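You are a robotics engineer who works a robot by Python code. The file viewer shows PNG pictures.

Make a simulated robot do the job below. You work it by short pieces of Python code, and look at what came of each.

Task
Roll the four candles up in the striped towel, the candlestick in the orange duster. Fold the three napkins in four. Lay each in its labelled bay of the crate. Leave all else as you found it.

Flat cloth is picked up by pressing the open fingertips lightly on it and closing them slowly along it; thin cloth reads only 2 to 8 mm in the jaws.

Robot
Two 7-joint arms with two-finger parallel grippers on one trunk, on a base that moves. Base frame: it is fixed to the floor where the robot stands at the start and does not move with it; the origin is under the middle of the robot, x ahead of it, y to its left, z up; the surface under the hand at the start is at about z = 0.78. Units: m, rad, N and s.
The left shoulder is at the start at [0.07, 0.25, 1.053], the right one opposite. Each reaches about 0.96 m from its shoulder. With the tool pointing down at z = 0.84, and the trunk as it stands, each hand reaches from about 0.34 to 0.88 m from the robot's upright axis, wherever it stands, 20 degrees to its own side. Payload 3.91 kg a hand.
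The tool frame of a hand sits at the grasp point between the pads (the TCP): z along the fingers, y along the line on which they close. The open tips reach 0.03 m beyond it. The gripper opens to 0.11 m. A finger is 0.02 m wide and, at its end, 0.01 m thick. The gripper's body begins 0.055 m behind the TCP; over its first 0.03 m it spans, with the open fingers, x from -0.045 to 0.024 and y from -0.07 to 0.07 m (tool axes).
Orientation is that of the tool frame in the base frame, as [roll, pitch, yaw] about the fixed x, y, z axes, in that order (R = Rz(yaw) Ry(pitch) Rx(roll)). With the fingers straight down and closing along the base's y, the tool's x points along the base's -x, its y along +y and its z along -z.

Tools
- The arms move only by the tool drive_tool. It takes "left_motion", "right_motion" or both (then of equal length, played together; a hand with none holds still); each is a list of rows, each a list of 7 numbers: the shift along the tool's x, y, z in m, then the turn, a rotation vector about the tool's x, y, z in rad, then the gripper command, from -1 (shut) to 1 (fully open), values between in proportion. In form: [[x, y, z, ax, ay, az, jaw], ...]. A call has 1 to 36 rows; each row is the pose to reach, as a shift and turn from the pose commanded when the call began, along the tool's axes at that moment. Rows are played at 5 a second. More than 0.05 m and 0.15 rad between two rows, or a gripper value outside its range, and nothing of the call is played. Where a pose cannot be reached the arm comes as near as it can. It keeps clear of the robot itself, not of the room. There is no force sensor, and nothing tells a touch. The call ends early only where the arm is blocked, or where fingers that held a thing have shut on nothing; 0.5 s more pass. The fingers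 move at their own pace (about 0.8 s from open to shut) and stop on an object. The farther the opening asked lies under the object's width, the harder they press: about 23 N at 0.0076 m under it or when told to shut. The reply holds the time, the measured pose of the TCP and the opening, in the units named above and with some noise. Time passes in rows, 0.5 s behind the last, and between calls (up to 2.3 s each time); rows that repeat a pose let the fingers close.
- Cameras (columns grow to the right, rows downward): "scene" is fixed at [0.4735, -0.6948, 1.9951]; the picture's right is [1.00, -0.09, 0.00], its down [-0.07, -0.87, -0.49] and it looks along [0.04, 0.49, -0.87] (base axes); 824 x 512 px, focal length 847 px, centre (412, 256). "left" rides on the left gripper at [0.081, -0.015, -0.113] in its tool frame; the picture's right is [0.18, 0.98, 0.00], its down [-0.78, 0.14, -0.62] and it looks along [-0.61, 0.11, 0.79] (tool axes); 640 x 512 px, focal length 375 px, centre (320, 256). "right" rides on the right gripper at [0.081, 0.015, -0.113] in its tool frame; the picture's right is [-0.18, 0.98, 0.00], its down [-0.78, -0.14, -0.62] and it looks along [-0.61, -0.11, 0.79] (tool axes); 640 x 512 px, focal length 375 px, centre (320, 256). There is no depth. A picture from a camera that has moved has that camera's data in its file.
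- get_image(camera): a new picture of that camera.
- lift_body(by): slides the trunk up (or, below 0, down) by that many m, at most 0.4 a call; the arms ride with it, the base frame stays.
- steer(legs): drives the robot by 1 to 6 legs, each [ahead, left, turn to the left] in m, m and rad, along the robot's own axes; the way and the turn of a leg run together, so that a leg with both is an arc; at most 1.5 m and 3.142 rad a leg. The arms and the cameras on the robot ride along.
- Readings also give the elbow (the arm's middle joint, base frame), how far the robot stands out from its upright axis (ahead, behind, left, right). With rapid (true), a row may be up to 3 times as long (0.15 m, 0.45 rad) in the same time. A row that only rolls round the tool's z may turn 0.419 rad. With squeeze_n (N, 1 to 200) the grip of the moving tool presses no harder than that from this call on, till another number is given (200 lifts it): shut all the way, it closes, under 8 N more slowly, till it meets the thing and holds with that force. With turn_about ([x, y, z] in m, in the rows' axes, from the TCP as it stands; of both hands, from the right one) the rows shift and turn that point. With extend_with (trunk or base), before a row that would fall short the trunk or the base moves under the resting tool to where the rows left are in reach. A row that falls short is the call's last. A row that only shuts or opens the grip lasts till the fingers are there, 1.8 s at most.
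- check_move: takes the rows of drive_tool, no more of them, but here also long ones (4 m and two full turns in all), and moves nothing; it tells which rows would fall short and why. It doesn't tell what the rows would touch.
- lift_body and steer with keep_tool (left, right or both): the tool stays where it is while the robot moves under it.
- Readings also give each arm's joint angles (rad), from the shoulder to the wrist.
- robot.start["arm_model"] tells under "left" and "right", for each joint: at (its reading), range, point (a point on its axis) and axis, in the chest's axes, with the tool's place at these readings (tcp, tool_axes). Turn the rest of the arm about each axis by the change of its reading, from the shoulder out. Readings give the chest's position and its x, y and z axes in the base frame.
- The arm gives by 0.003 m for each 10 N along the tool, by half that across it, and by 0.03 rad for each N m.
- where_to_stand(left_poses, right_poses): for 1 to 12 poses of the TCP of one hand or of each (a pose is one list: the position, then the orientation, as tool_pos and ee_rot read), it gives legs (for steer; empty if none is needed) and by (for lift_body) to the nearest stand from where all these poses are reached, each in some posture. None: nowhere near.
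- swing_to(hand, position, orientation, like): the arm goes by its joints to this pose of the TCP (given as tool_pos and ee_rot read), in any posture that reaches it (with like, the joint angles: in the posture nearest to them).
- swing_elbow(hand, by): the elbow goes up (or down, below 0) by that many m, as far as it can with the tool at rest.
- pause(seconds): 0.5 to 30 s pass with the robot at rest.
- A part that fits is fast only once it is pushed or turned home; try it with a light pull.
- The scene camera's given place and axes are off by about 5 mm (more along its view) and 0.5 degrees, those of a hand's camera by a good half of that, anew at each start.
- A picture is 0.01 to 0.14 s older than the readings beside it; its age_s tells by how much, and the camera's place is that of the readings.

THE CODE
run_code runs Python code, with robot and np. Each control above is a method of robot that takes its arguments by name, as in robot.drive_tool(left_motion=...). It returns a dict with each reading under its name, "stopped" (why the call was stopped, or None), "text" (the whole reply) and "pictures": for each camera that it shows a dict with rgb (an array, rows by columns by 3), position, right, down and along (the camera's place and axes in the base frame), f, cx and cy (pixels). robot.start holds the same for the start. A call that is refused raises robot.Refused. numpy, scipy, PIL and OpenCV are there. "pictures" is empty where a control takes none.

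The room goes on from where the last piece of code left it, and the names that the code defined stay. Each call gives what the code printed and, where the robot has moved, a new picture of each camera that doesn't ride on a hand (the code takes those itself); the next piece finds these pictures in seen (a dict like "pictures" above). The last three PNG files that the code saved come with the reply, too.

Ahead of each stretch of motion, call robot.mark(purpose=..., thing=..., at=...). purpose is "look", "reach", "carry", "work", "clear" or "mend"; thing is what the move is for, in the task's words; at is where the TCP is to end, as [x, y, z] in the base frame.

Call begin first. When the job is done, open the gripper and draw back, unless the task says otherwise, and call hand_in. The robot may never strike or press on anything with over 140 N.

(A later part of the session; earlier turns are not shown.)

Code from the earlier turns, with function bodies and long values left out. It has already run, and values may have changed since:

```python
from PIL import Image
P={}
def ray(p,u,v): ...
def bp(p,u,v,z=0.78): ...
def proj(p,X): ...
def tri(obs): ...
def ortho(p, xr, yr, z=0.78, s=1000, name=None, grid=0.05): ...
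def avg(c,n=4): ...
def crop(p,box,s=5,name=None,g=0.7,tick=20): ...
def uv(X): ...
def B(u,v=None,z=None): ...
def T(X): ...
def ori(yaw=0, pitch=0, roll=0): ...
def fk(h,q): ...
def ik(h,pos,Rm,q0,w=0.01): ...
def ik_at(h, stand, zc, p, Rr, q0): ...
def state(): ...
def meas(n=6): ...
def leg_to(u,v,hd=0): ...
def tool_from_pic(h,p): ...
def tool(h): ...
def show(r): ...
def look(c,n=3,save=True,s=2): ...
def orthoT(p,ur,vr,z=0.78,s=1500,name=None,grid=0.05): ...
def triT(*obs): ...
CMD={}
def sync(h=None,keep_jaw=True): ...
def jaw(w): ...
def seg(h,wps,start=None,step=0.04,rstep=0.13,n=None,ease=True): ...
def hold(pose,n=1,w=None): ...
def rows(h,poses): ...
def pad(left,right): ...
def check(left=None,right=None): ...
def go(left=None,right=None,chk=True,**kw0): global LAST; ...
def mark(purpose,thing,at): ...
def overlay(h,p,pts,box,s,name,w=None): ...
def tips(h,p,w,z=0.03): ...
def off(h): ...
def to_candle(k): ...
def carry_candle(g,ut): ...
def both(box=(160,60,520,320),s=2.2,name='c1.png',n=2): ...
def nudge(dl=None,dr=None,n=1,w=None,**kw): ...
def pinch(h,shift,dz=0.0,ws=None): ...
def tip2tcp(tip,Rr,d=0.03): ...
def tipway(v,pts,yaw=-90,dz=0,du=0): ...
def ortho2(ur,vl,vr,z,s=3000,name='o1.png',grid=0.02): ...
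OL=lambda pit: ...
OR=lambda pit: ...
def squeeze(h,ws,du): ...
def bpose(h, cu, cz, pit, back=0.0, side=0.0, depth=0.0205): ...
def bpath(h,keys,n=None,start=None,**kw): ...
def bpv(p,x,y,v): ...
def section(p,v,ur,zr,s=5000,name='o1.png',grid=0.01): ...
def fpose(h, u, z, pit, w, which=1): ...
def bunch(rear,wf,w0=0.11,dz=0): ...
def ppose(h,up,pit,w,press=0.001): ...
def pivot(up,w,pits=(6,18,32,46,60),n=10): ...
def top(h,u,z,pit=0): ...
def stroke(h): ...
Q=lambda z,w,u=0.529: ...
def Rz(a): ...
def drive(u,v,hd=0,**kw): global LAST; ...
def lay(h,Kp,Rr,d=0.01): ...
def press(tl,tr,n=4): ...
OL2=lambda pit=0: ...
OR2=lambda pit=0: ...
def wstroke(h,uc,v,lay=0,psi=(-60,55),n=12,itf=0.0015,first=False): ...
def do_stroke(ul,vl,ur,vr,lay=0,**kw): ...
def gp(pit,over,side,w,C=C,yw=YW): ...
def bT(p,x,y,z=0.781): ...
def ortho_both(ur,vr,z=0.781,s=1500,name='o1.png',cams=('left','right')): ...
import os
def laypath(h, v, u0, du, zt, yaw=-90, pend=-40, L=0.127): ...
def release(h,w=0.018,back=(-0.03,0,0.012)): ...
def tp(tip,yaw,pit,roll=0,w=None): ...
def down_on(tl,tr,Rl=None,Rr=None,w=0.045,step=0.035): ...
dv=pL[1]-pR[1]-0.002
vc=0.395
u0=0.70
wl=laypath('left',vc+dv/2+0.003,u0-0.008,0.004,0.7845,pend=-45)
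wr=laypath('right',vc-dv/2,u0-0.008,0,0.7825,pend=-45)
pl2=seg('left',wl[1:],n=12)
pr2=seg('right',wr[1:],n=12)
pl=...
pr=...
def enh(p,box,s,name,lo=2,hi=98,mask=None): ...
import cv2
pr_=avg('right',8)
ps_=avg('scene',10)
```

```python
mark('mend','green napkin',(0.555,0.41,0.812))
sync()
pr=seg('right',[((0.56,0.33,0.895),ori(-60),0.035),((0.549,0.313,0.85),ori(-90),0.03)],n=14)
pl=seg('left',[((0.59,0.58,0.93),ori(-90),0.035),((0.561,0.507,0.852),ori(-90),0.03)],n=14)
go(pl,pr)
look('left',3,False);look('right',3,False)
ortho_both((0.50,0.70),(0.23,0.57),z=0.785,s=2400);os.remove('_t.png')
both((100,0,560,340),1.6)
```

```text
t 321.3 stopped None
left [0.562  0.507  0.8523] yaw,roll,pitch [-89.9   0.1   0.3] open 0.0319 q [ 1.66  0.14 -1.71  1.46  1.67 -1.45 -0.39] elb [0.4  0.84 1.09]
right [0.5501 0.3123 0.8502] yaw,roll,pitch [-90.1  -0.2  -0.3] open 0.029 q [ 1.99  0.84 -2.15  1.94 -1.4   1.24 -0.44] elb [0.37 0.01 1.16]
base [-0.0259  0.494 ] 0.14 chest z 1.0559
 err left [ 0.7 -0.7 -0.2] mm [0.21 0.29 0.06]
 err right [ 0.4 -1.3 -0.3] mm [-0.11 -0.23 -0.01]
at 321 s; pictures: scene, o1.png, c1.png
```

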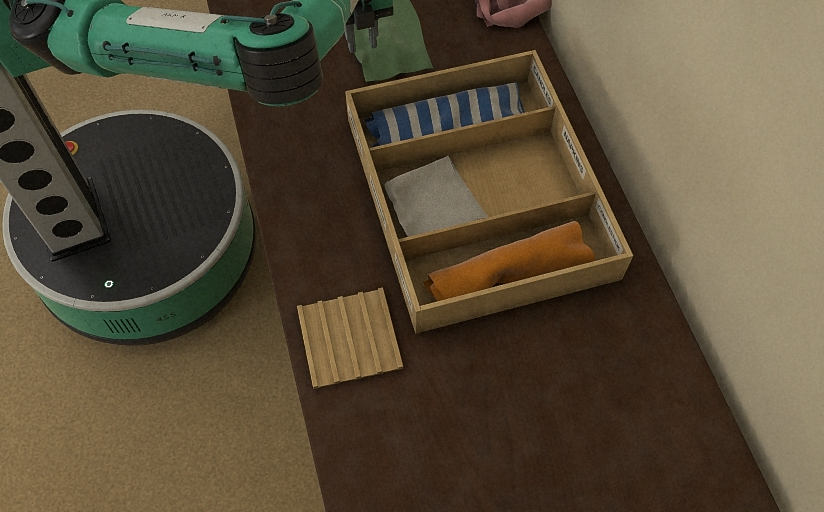

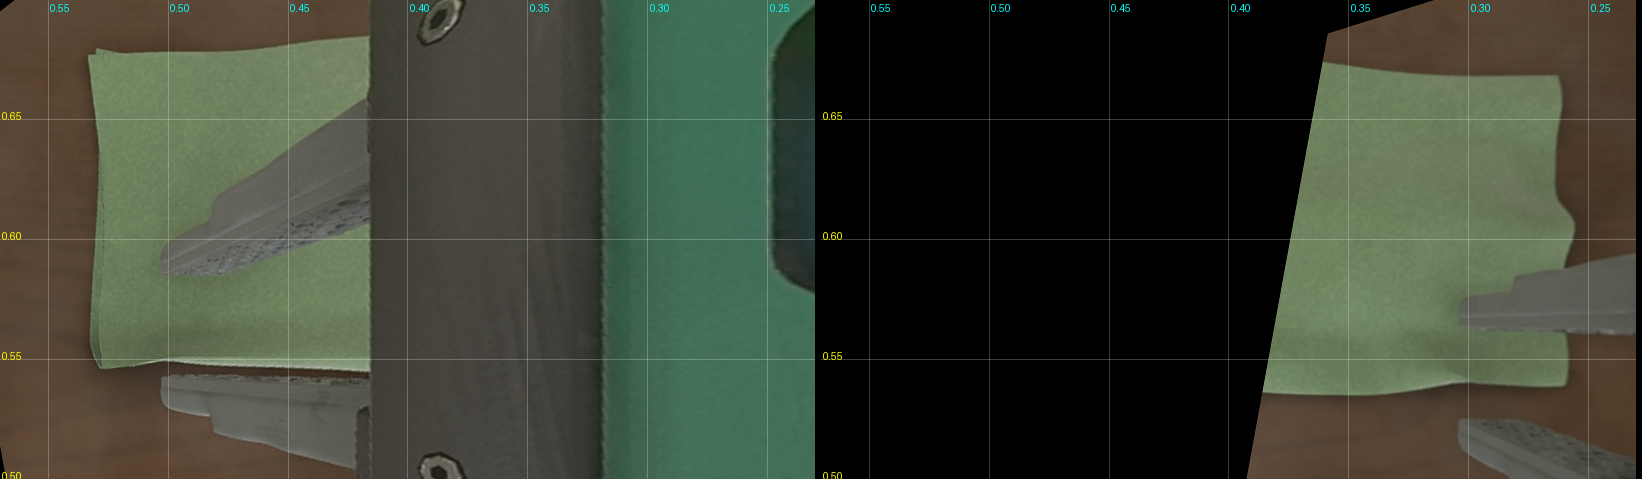

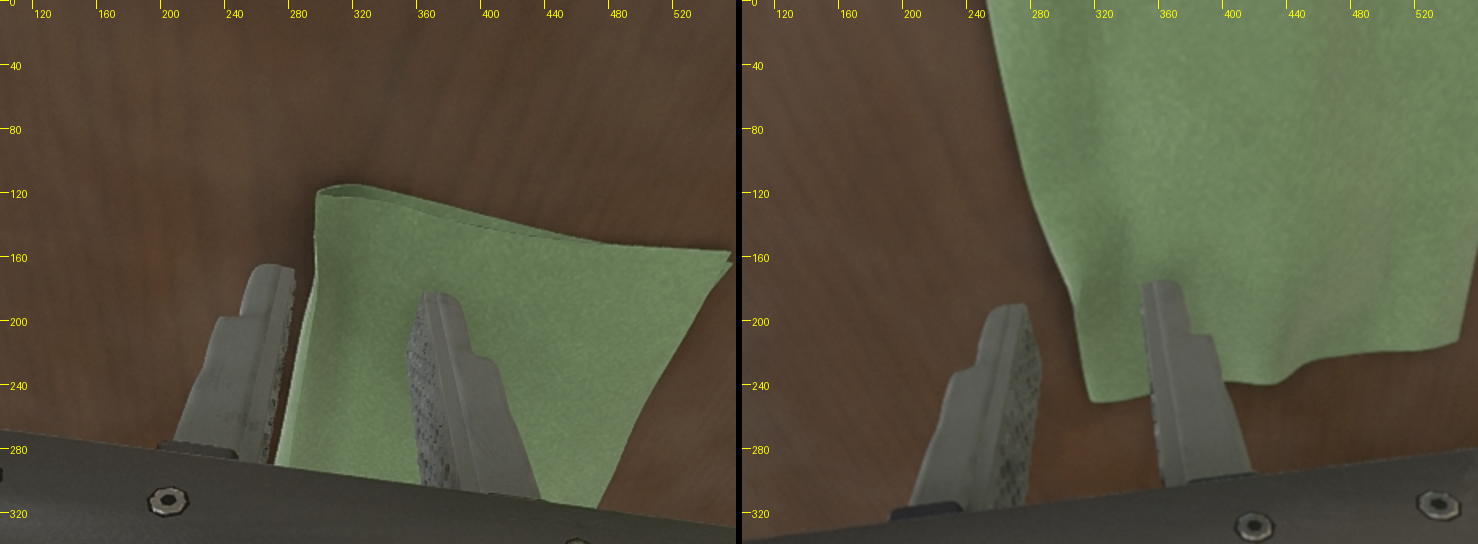

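```python
sync();CMD['left'][2]=0.031;CMD['right'][2]=0.030
e=down_on((0.560,0.506,0.8125),(0.5485,0.313,0.8105),ori(-90),ori(-90),w=0.031,step=0.02);print(e)
W2=[0.026,0.021,0.017,0.013,0,0]
go(pinch('left',[0.014,0,0],e[0]-0.0013,ws=W2),pinch('right',[0.014,0,0],e[1]-0.0013,ws=W2),squeeze_n=25)
both((100,0,560,340),1.6)
```

```text
t 322.8 stopped None
left [0.5602 0.5058 0.8149] yaw,roll,pitch [-89.9   0.   -0.3] open 0.0319 q [ 1.61  0.13 -1.76  1.46  1.62 -1.4  -0.38] elb [0.4  0.84 1.07]
right [0.5486 0.3134 0.8122] yaw,roll,pitch [-90.   -0.1  -0.2] open 0.0319 q [ 1.93  0.83 -2.17  1.93 -1.46  1.18 -0.42] elb [0.38 0.01 1.14]
base [-0.0259  0.494 ] 0.14 chest z 1.0557
 err left [ 0.3 -0.8  2. ] mm [ 0.11 -0.27  0.12]
 err right [-0.4  0.   1.2] mm [-0.04 -0.2   0.03]
[np.float64(0.0020130715917898723), np.float64(0.0012050664307559078)]
t 324.2 stopped None
left [0.5725 0.5058 0.8149] yaw,roll,pitch [-89.9   0.   -0.2] open 0.0032 q [ 1.61  0.12 -1.75  1.42  1.63 -1.4  -0.41] elb [0.4  0.83 1.07]
right [0.5609 0.3138 0.8135] yaw,roll,pitch [-90.    0.2  -0.1] open 0.0049 q [ 1.92  0.82 -2.16  1.89 -1.44  1.18 -0.46] elb [0.39 0.01 1.14]
base [-0.0259  0.494 ] 0.14 chest z 1.0555
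 err left [-0.5 -0.9  1.5] mm [ 0.07 -0.2   0.11]
 err right [-1.   0.5  2.6] mm [ 0.26 -0.08  0.11]
at 324 s; pictures: scene, c1.png
```

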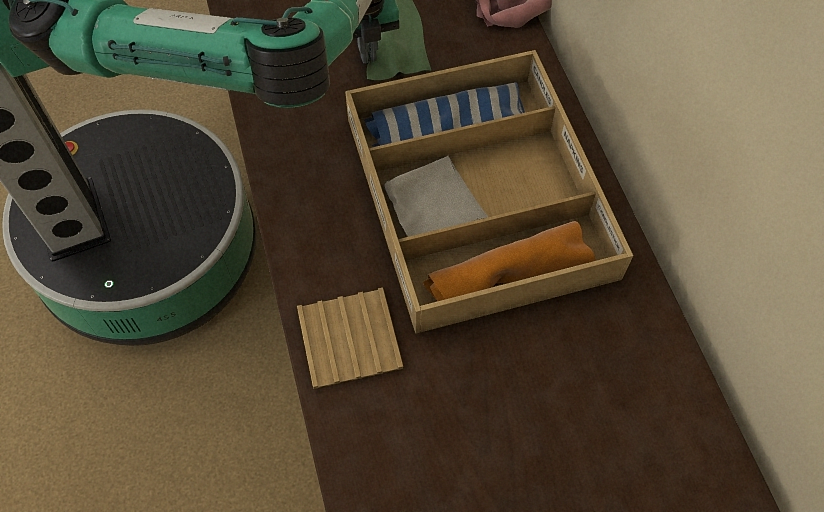

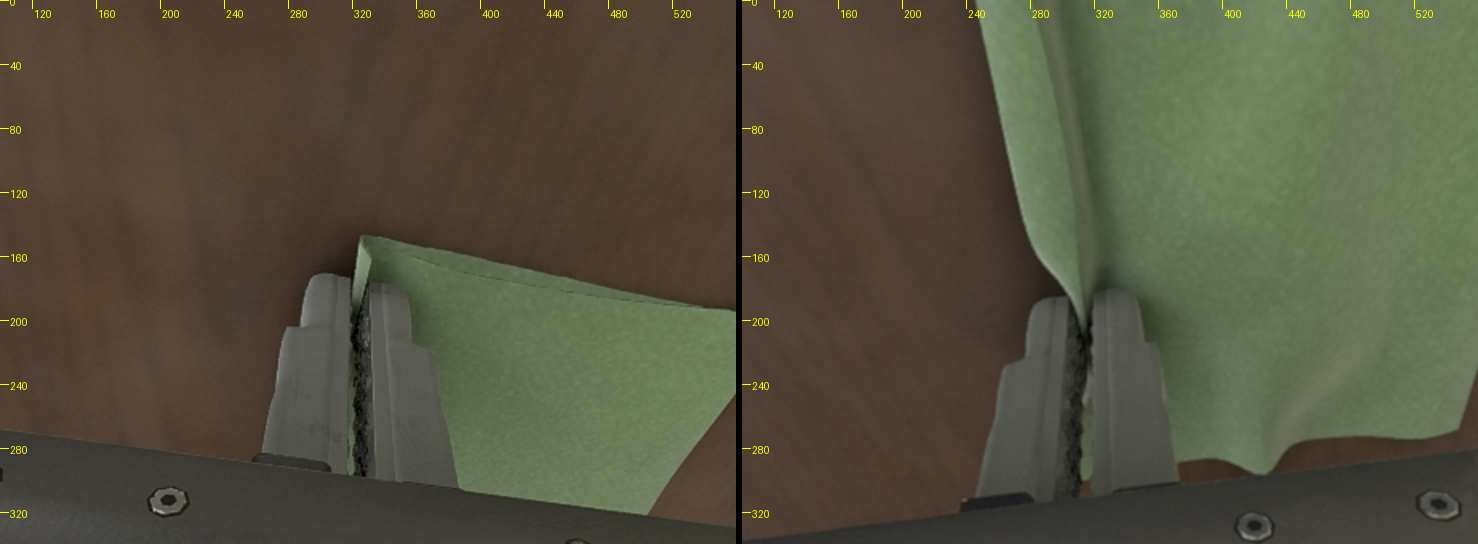

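```python
pL=CMD['left'][0].copy();pR=CMD['right'][0].copy()
vl=pL[1]+0.001;vr=pR[1]
pts=[(0.572,0.812,0),(0.60,0.875,-2),(0.66,0.925,-8),(0.725,0.93,-14)]
wl=tipway(vl,pts,-90,0.0025,0.010);wr=tipway(vr,pts,-90,0,0)
pl=seg('left',wl,n=13);pr=seg('right',wr,n=13)
go(pl,pr)
both((0,0,640,380),1.2)
look('scene',4,False);crop(P['scene'],(390,0,510,70),9,'scene.png',g=0.8,tick=10)
```

```text
t 327.4 stopped None
left [0.7275 0.5076 0.9627] yaw,roll,pitch [-90.    0.1 -14.3] open 0.002 q [ 1.77 -0.06 -1.67  0.88  1.61 -1.43 -0.76] elb [0.4  0.76 1.13]
right [0.7177 0.3136 0.9608] yaw,roll,pitch [-89.9  -0.1 -14. ] open 0.002 q [ 2.04  0.68 -2.06  1.47 -1.39  1.27 -0.71] elb [0.4  0.06 1.19]
base [-0.0259  0.494 ] 0.14 chest z 1.0552
 err left [-0.   0.1  0.5] mm [ 0.15 -0.24  0.04]
 err right [0.1 0.8 0.5] mm [0.03 0.06 0.08]
at 329 s; pictures: scene, c1.png, scene.png
```

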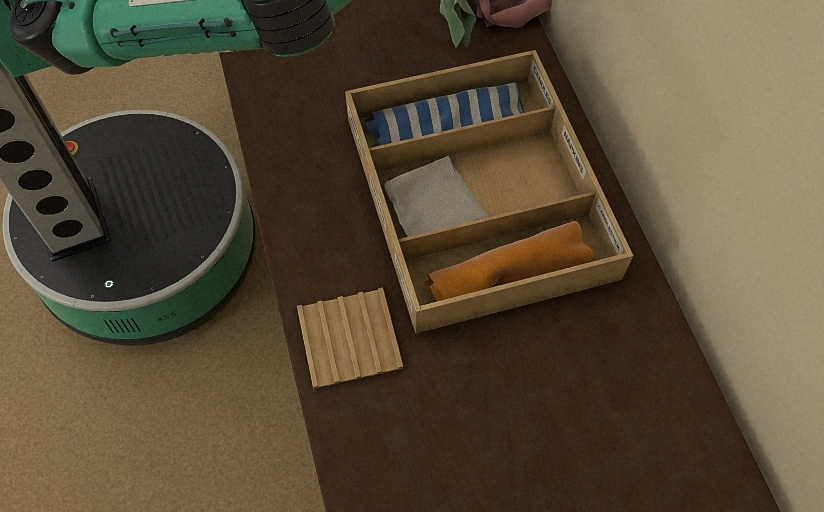

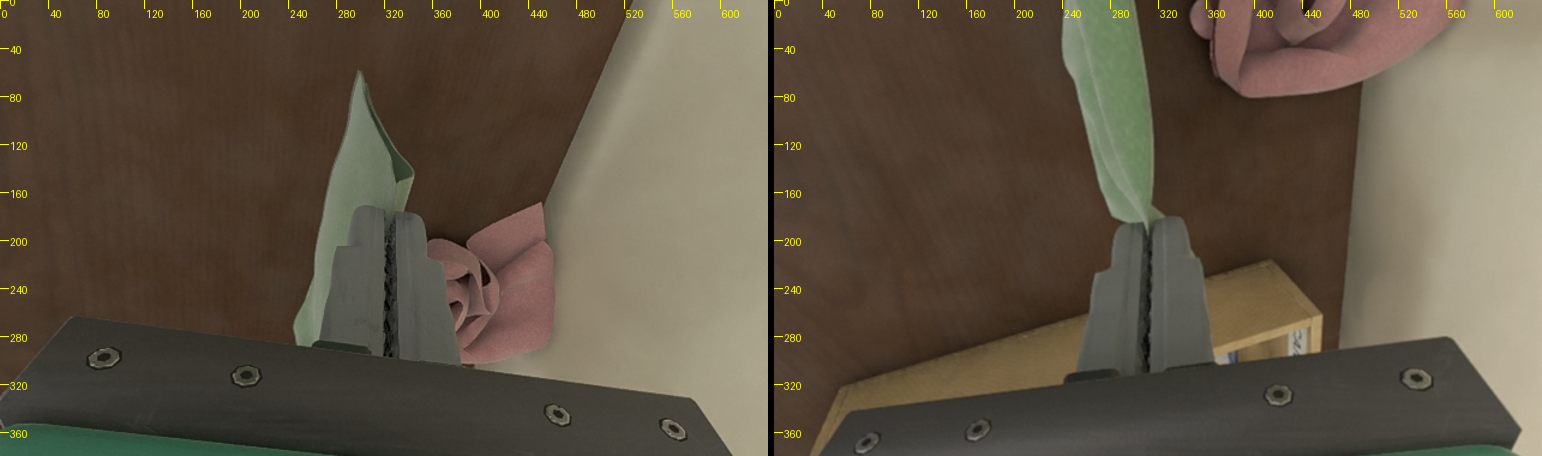

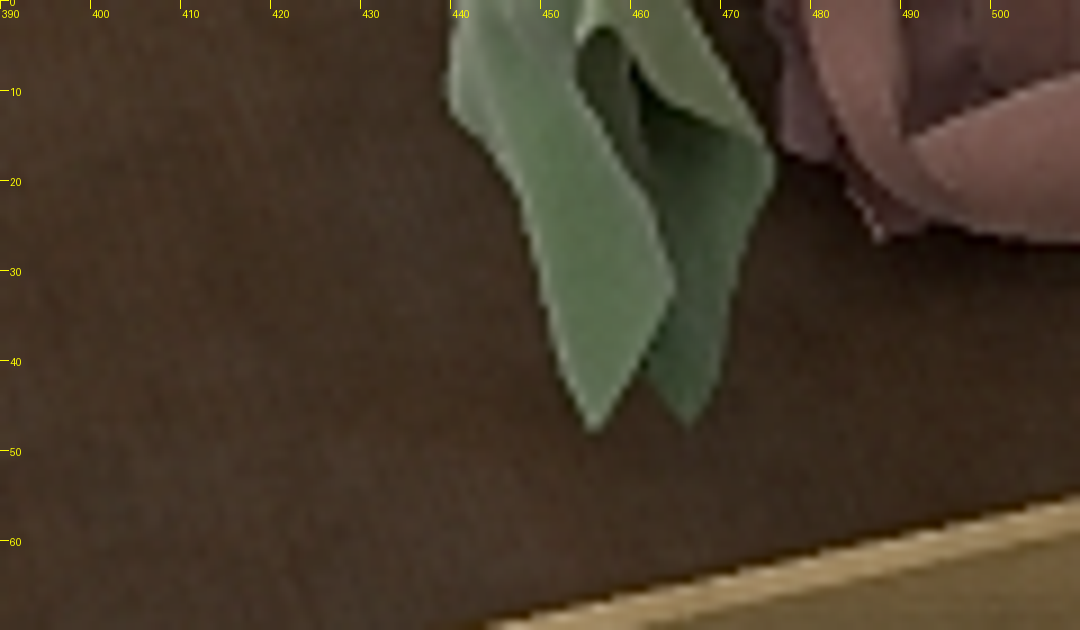

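```python
pts=[(0.708,0.902,-17),(0.668,0.885,-22),(0.62,0.861,-28),(0.575,0.822,-34),(0.545,0.799,-38),(0.53,0.7935,-38)]
wl=tipway(vl,pts,-90,0.0025,0.010);wr=tipway(vr,pts,-90,0,0)
pl=seg('left',wl,n=14);pr=seg('right',wr,n=14)
print(check(pl,pr))
go(pl,pr)
both((0,0,640,380),1.2)
look('scene',4,False);crop(P['scene'],(300,0,500,100),5,'scene.png',g=0.8,tick=20)
```

```text
every row is in reach
t 331.9 stopped None
left [0.5221 0.5074 0.8202] yaw,roll,pitch [-89.8  -0.1 -38.2] open 0.002 q [ 1.72  0.17 -1.95  1.94  0.88 -1.3   0.27] elb [0.39 0.85 1.11]
right [0.5116 0.3139 0.8185] yaw,roll,pitch [-90.   -0.1 -38. ] open 0.002 q [ 1.82  0.97 -2.15  2.37 -2.45  1.27  0.2 ] elb [ 0.36 -0.03  1.11]
base [-0.0259  0.494 ] 0.14 chest z 1.0559
 err left [ 0.5 -0.5 -0.1] mm [-0.09 -0.14  0.04]
 err right [-0.6  0.4  0.7] mm [-0.03  0.1  -0.03]
at 336 s; pictures: scene, c1.png, scene.png
```

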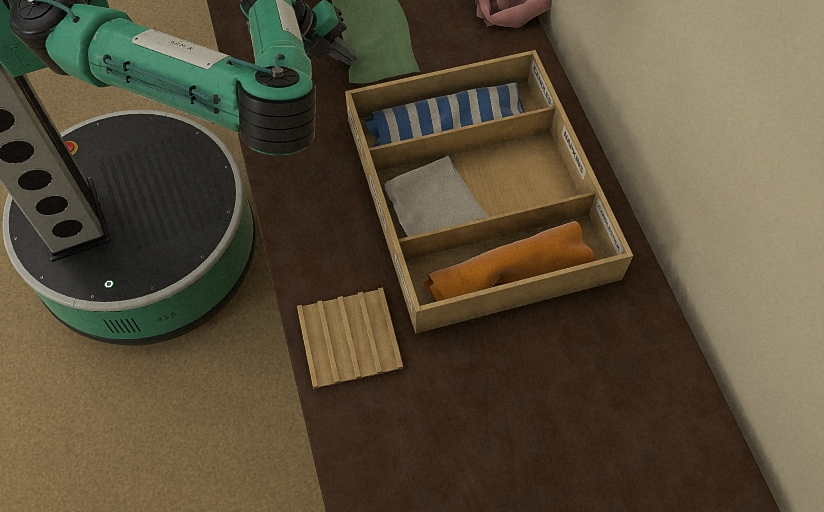

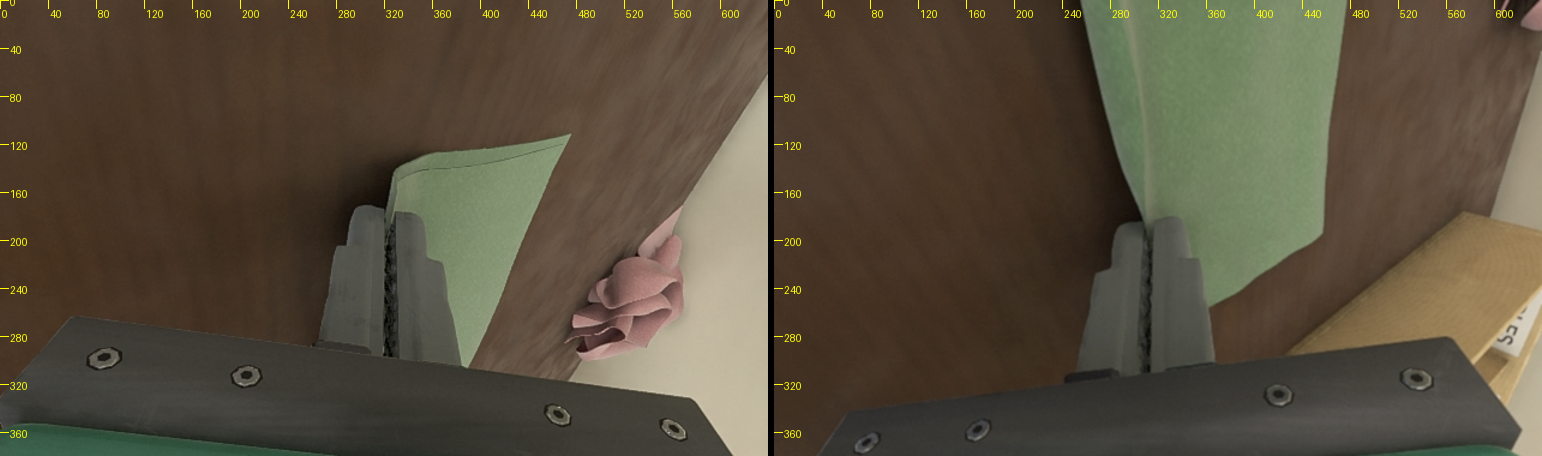

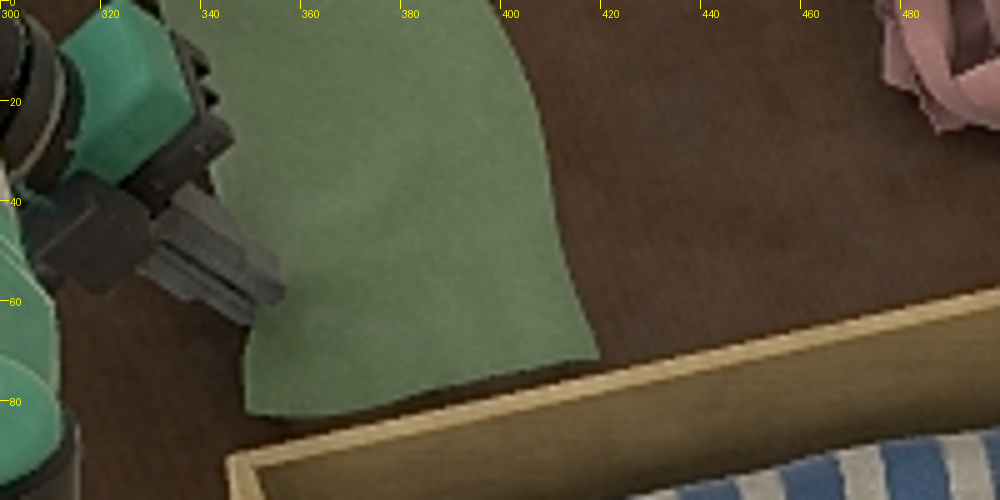

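```python
mark('reach','green napkin',(0.565,0.393,0.812))
pl=release('left');pr=release('right')
pl+=seg('left',[((0.51,0.525,0.90),ori(-90,-26),0.03),((0.57,0.60,0.97),ori(-90,-8),0.045),((0.61,0.65,0.99),ori(-90),0.045)],start=pl[-1],n=17)
pr+=seg('right',[((0.50,0.32,0.89),ori(-82,-26),0.03),((0.53,0.355,0.935),ori(-45,-10),0.045),((0.555,0.393,0.925),ori(0),0.05)],start=pr[-1],n=17)
go(pl,pr)
look('left',2,False);look('right',6,False)
orthoT(P['right'],(0.47,0.72),(0.22,0.57),0.783,2800,'o1.png',0.02)
enh(P['right'],(60,0,560,280),2.4,'a.png',mask=lambda r:r[...,1]>r[...,0]+8)
look('scene',3,False);crop(P['scene'],(300,0,500,100),5,'scene.png',g=0.8,tick=20)
```

```text
t 341.6 stopped None
left [0.6089 0.6511 0.9904] yaw,roll,pitch [-89.8  -0.5  -0.4] open 0.0441 q [ 1.85  0.37 -1.67  1.41  1.82 -1.61 -0.68] elb [0.35 0.93 1.16]
right [0.5554 0.3944 0.9256] yaw,roll,pitch [ 0.2 -0.1  0.2] open 0.0478 q [ 1.96  0.7  -1.91  1.85 -1.31  1.41 -1.92] elb [0.41 0.06 1.17]
base [-0.0259  0.494 ] 0.14 chest z 1.0559
 err left [-1.2  0.7  0.2] mm [-0.36 -0.41  0.14]
 err right [0.3 1.2 0.4] mm [0.   0.22 0.26]
at 342 s; pictures: scene, o1.png, a.png, scene.png
```

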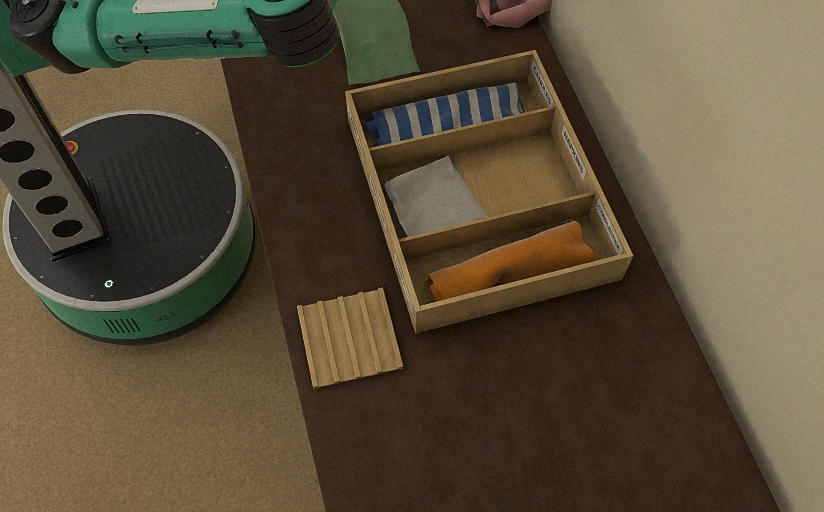

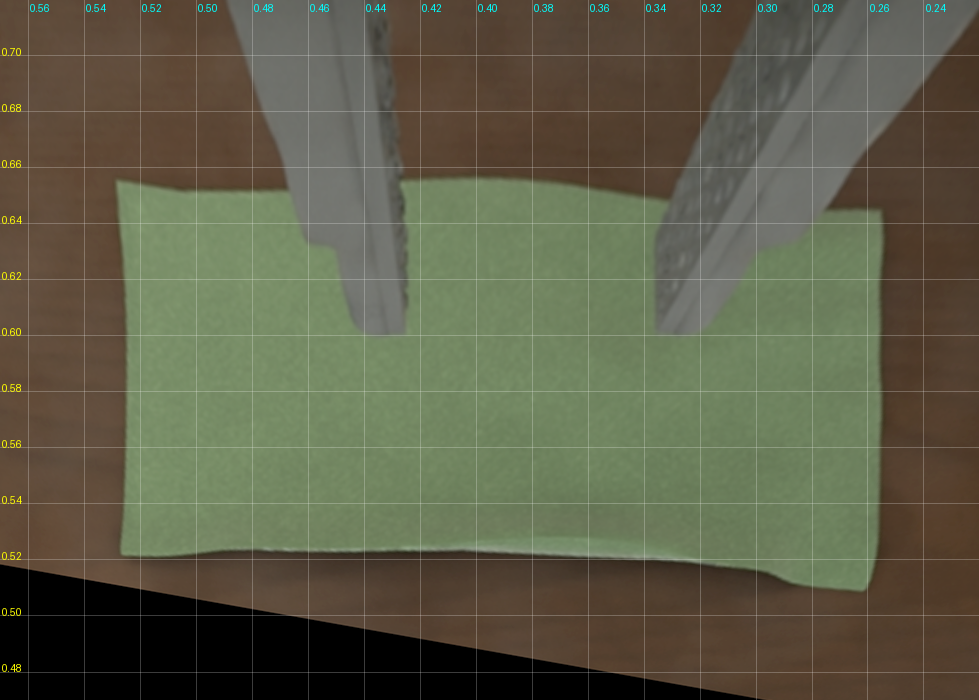

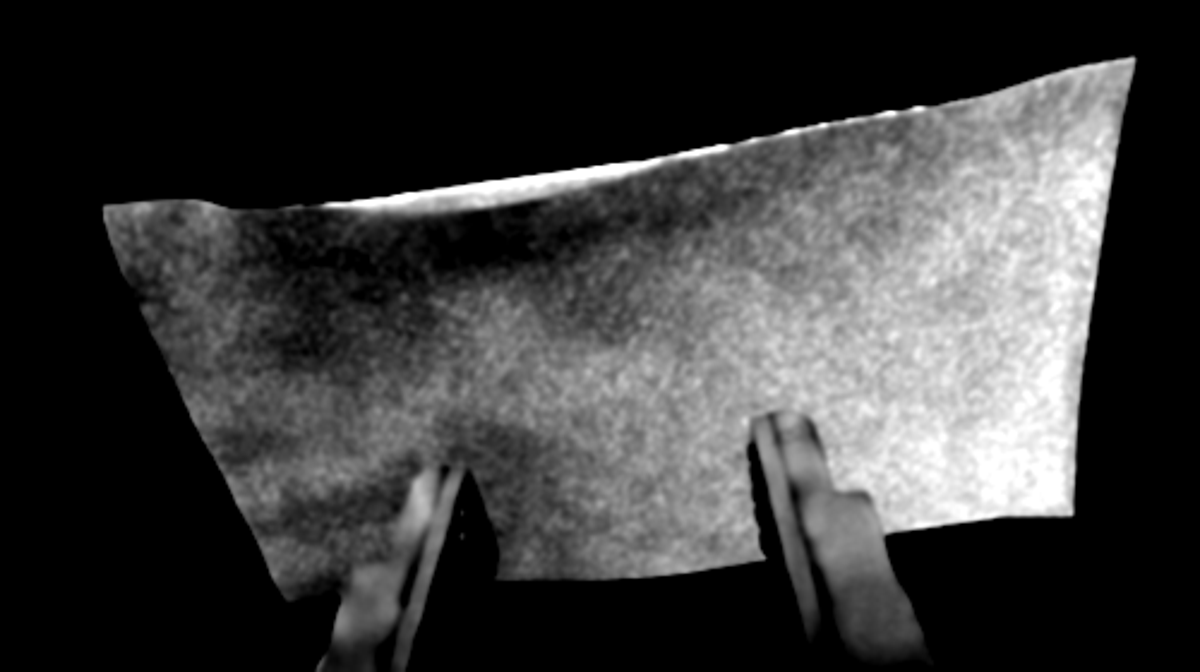

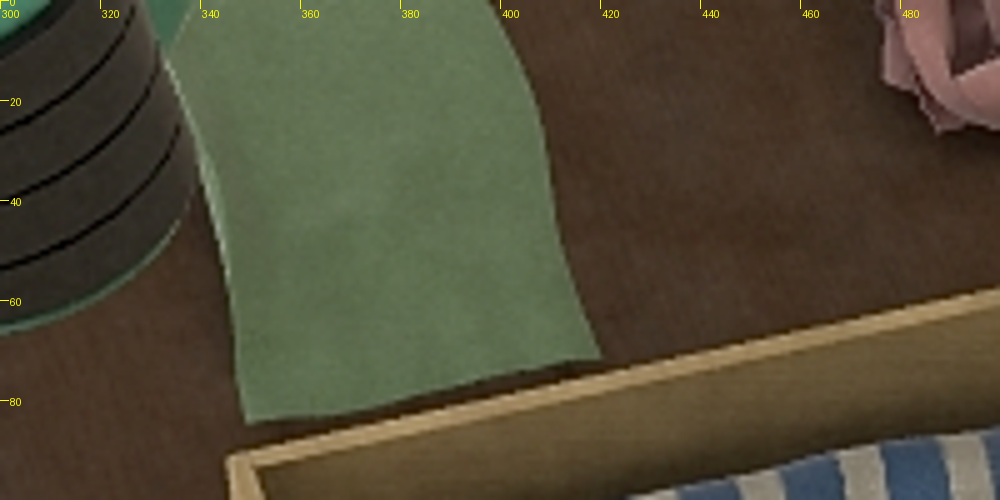

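```python
sync('right');CMD['right'][2]=0.05
e=down_on(None,(0.570,0.391,0.8105),None,ori(-2),w=0.052)[1];print(e)
go(None,pinch('right',[0,0,0],e-0.002,ws=[0.046,0.041,0.036,0.031,0.026,0.021,0.016,0.012,0,0]),squeeze_n=25)
look('right',2,True,1.6);look('scene',3,False);crop(P['scene'],(300,0,480,100),6,'scene.png',g=0.8,tick=20)
```

```text
t 343.2 stopped None
left [0.6089 0.6509 0.9906] yaw,roll,pitch [-89.8  -0.4  -0.5] open 0.0441 q [ 1.85  0.37 -1.67  1.41  1.82 -1.61 -0.68] elb [0.35 0.93 1.16]
right [0.5706 0.3903 0.8125] yaw,roll,pitch [-2.1 -0.3 -0.3] open 0.0508 q [ 1.8   0.67 -2.    1.81 -1.47  1.25 -1.88] elb [0.43 0.07 1.12]
base [-0.0259  0.494 ] 0.14 chest z 1.0549
 err left [-1.3  0.5  0.4] mm [-0.31 -0.49  0.16]
 err right [ 0.3 -0.7  1.8] mm [-0.18 -0.28 -0.04]
0.0017531637369155861
t 345.5 stopped None
left [0.6087 0.6512 0.9906] yaw,roll,pitch [-89.8  -0.4  -0.5] open 0.0441 q [ 1.85  0.37 -1.67  1.4   1.82 -1.61 -0.68] elb [0.35 0.93 1.16]
right [0.571  0.3914 0.8136] yaw,roll,pitch [-2.1  0.2 -0.2] open 0.0029 q [ 1.79  0.67 -2.    1.81 -1.47  1.25 -1.88] elb [0.43 0.07 1.12]
base [-0.0259  0.494 ] 0.14 chest z 1.0548
 err left [-1.3  0.7  0.2] mm [-0.32 -0.49  0.16]
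 err right [0.8 0.1 2.9] mm [ 0.28 -0.18 -0.  ]
at 346 s; pictures: scene, right.png, scene.png
```

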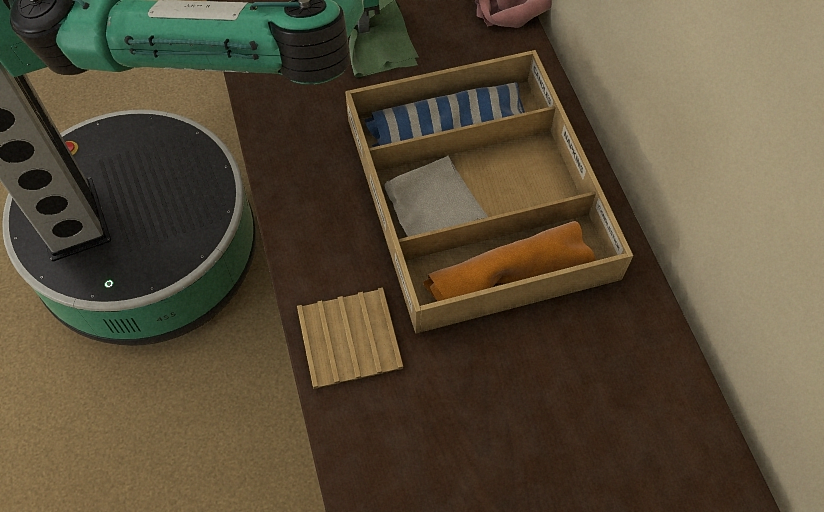

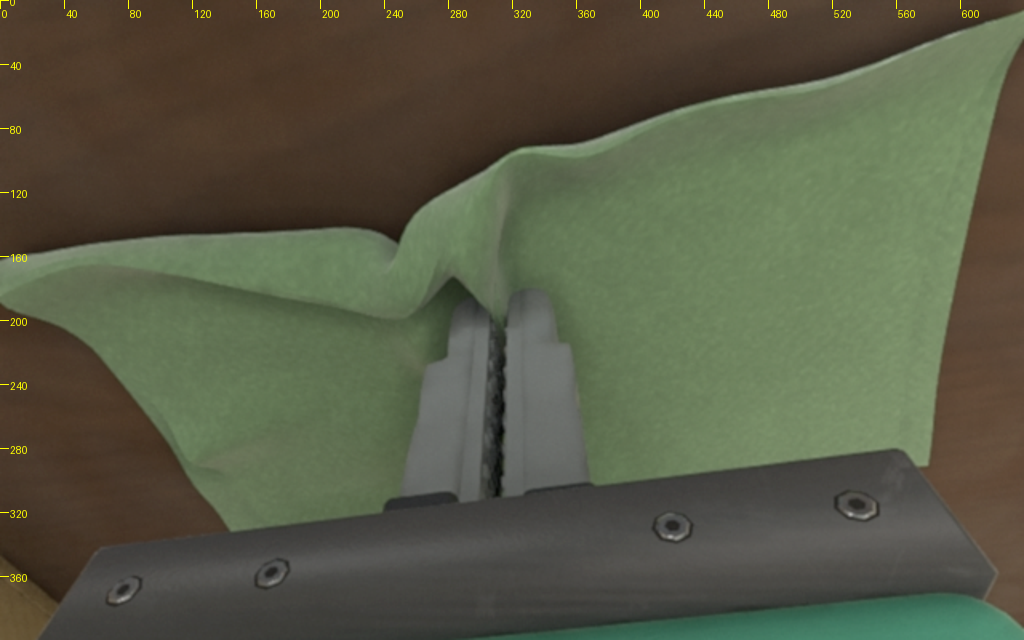

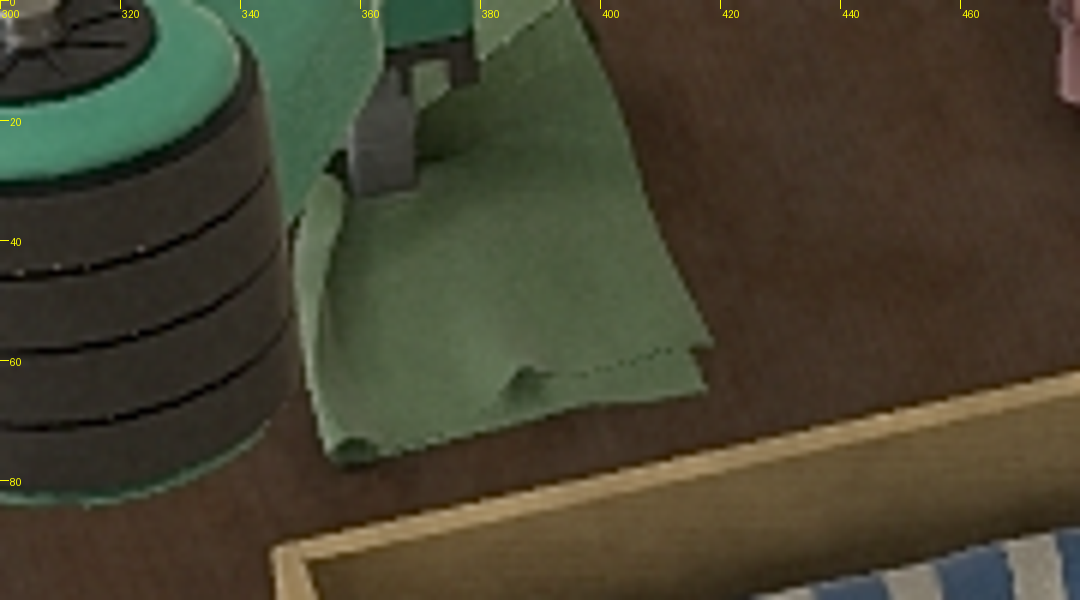

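```python
mark('carry','green napkin',(0.67,-0.03,0.83))
pR=CMD['right'][0].copy()
go(None,seg('right',[(pR+[0,0,0.02],),(pR+[0,0,0.065],)],step=0.015))
look('right',2,True,1.6);look('scene',3,False);crop(P['scene'],(300,0,480,100),6,'scene.png',g=0.8,tick=20)
```

```text
t 347.5 stopped None
left [0.609  0.6509 0.9904] yaw,roll,pitch [-89.8  -0.4  -0.5] open 0.0441 q [ 1.85  0.37 -1.67  1.41  1.82 -1.61 -0.68] elb [0.35 0.93 1.16]
right [0.57   0.3906 0.877 ] yaw,roll,pitch [-2.1 -0.  -0.1] open 0.0029 q [ 1.89  0.69 -1.96  1.82 -1.38  1.34 -1.9 ] elb [0.42 0.06 1.15]
base [-0.0259  0.494 ] 0.14 chest z 1.0552
 err left [-1.1  0.4  0.2] mm [-0.3  -0.47  0.16]
 err right [-0.  -0.6  0.9] mm [ 0.14 -0.12 -0.02]
at 348 s; pictures: scene, right.png, scene.png
```

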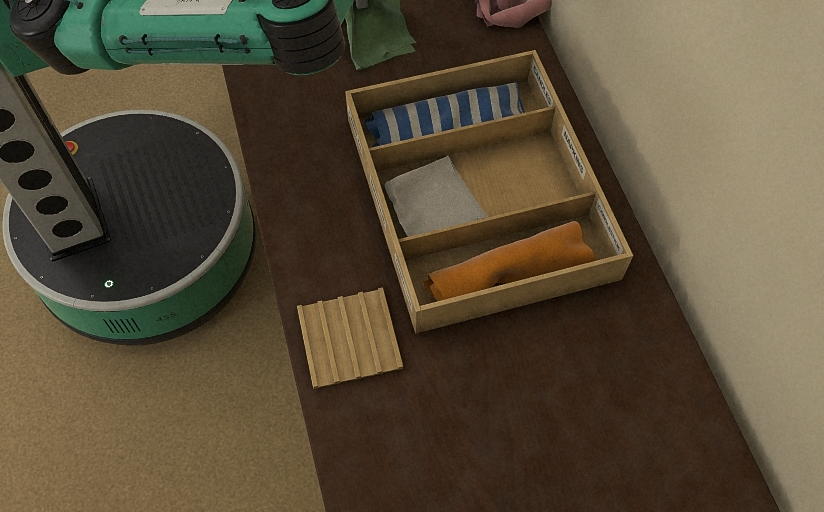

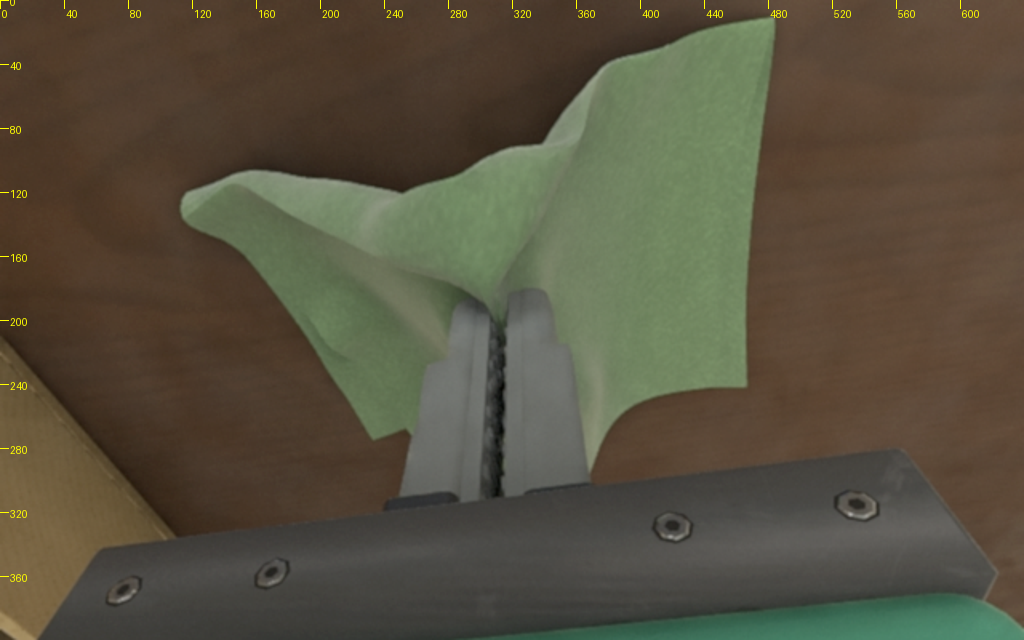

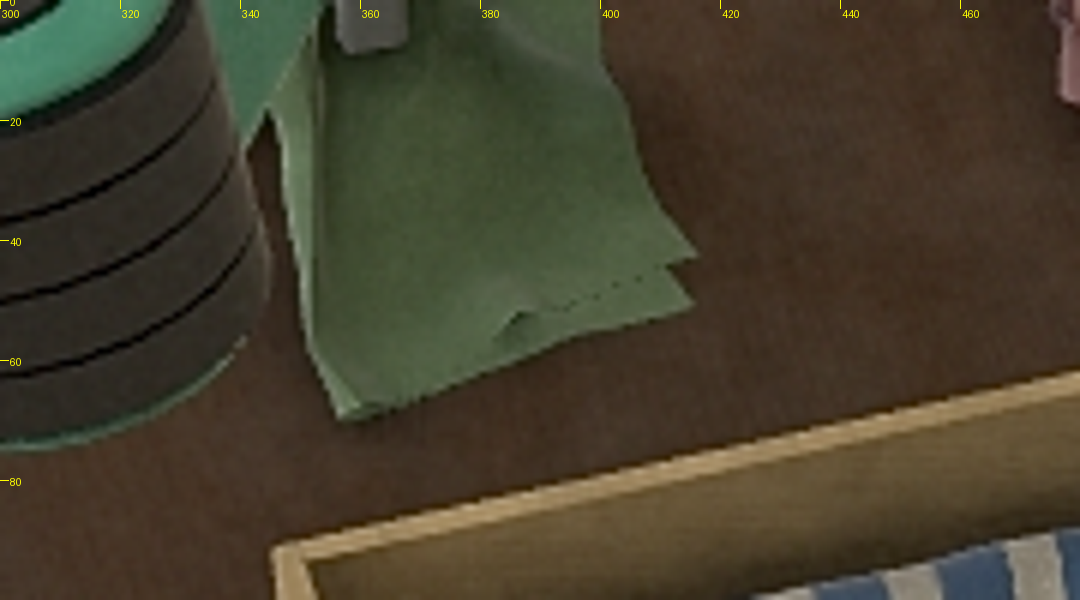

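```python
pR=CMD['right'][0].copy()
pr=seg('right',[((0.571,0.391,0.945),ori(-2))],step=0.02,ease=False)
wps=[tp((0.59,0.35,1.0),-15,-3),tp((0.68,0.18,1.018),-55,-15),tp((0.765,0.01,1.012),-86,-28),tp((0.785,-0.020,0.985),-90,-32)]
pr+=seg('right',wps,start=pr[-1],step=0.035)
go(None,pr)
look('right',2,True,1.6);look('scene',3,False);crop(P['scene'],(420,40,640,240),5,'scene.png',g=0.8,tick=20)
```

```text
t 352.3 stopped None
left [0.6091 0.6507 0.9905] yaw,roll,pitch [-89.8  -0.4  -0.5] open 0.0441 q [ 1.85  0.38 -1.67  1.41  1.82 -1.61 -0.68] elb [0.35 0.93 1.16]
right [ 0.7681 -0.021   1.012 ] yaw,roll,pitch [-90.1  -0.2 -32. ] open 0.0029 q [ 2.06  1.12 -1.98  1.21 -1.51  1.12 -1.35] elb [ 0.3  -0.07  1.14]
base [-0.0259  0.494 ] 0.14 chest z 1.0555
 err left [-1.  -0.2  0.2] mm [-0.29 -0.47  0.16]
 err right [-1.8 -1.3  0.8] mm [-0.09  0.   -0.21]
at 353 s; pictures: scene, right.png, scene.png
```

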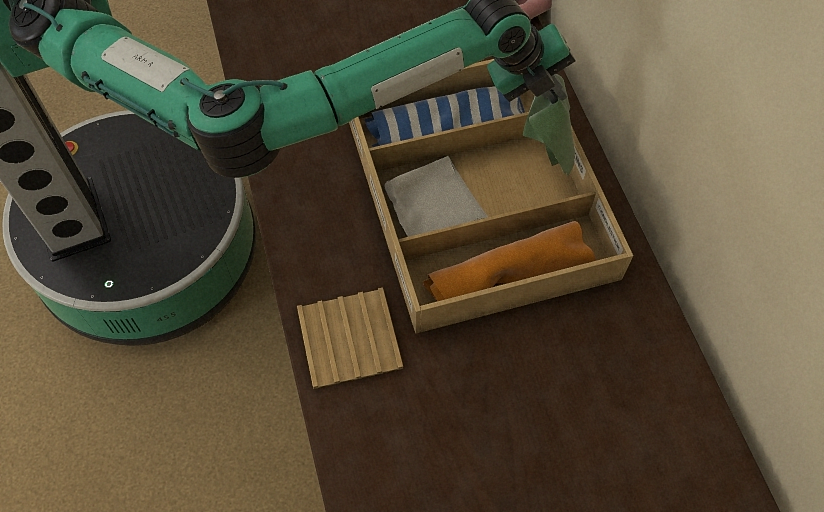

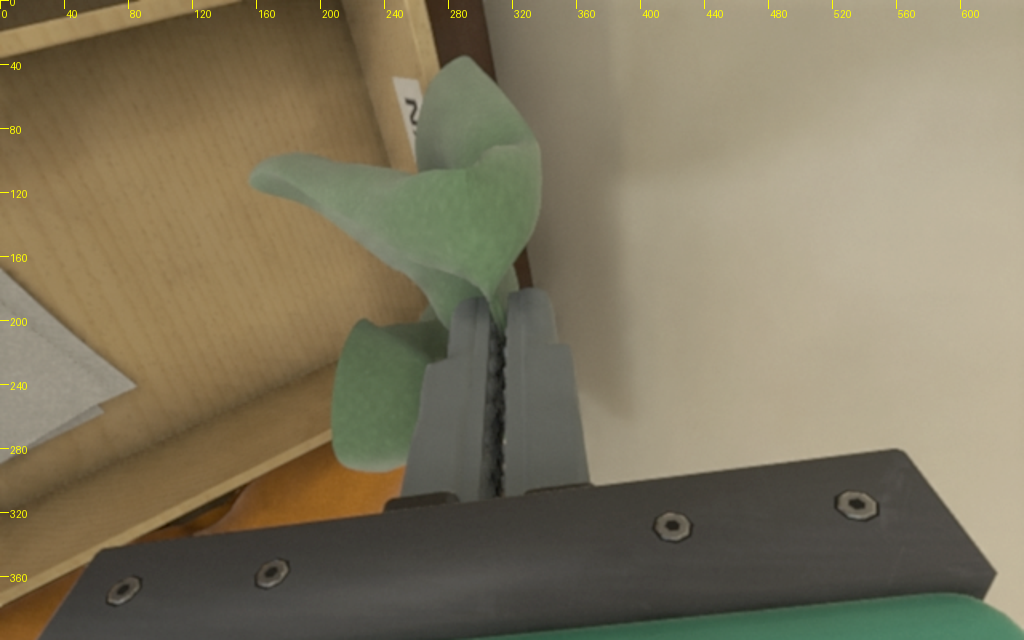

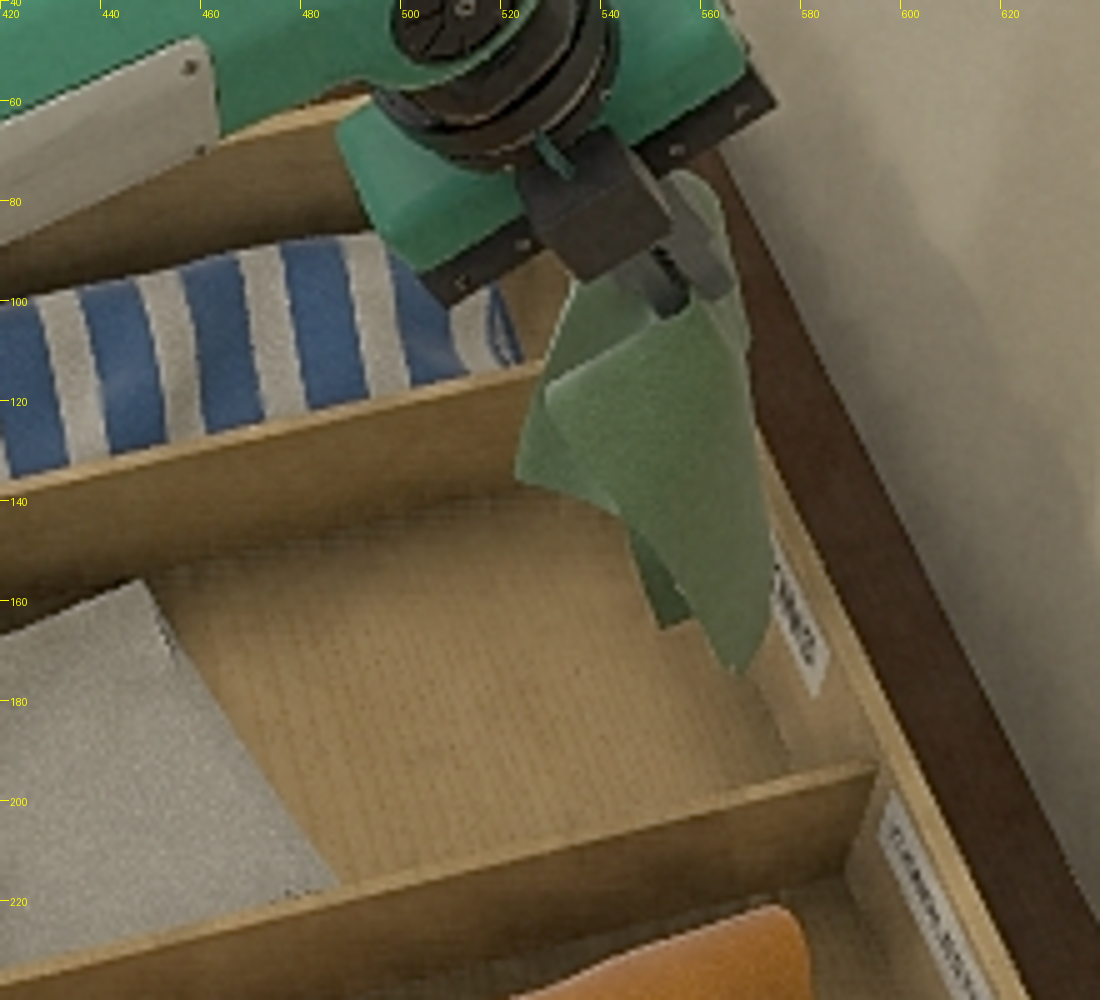

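```python
mark('mend','green napkin',(0.72,-0.01,1.02))
for tip,pt,rl in [((0.72,-0.005,0.995),5,18),((0.70,0.0,0.995),5,18),((0.70,0.0,0.995),0,15)]:
    pr=seg('right',[tp(tip,-90,pt,rl)],step=0.03,rstep=0.12);print(tip,len(pr),check(None,pr))
```

```text
(0.72, -0.005, 0.995) 7 every row is in reach
(0.7, 0.0, 0.995) 7 every row is in reach
(0.7, 0.0, 0.995) 7 every row is in reach
at 353 s; pictures: scene
```

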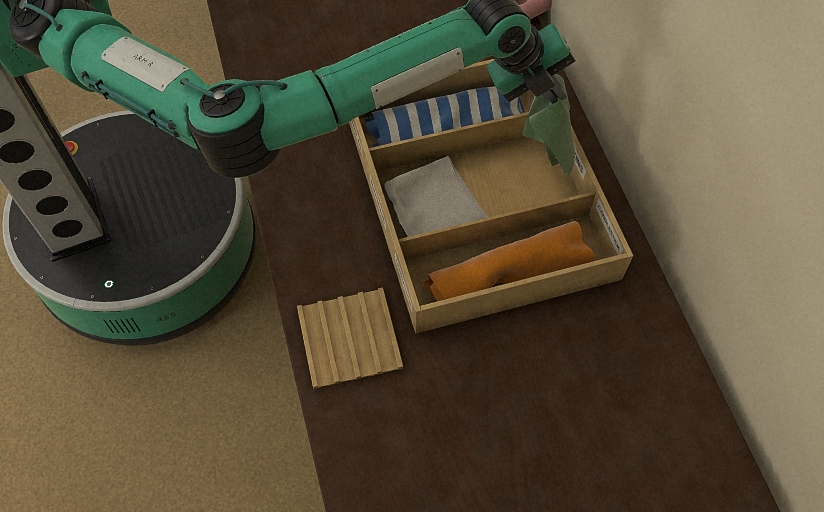

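```python
go(None,seg('right',[tp((0.72,-0.015,0.998),-90,5,18)],step=0.03,rstep=0.11))
look('right',2,True,1.6);look('scene',3,False);crop(P['scene'],(420,40,640,240),5,'scene.png',g=0.8,tick=20)
```

```text
t 355.7 stopped None
left [0.6091 0.6505 0.9905] yaw,roll,pitch [-89.8  -0.4  -0.5] open 0.0441 q [ 1.85  0.38 -1.67  1.41  1.82 -1.61 -0.68] elb [0.35 0.93 1.16]
right [ 0.7217 -0.0246  1.0277] yaw,roll,pitch [-90.2  17.9   4.7] open 0.0029 q [ 1.94  0.86 -1.91  0.57 -1.09  1.86 -1.66] elb [0.38 0.   1.15]
base [-0.0259  0.494 ] 0.14 chest z 1.0554
 err left [-1.  -0.3  0.2] mm [-0.29 -0.47  0.16]
 err right [-1.6 -0.9  1. ] mm [-0.03 -0.27 -0.17]
at 356 s; pictures: scene, right.png, scene.png
```

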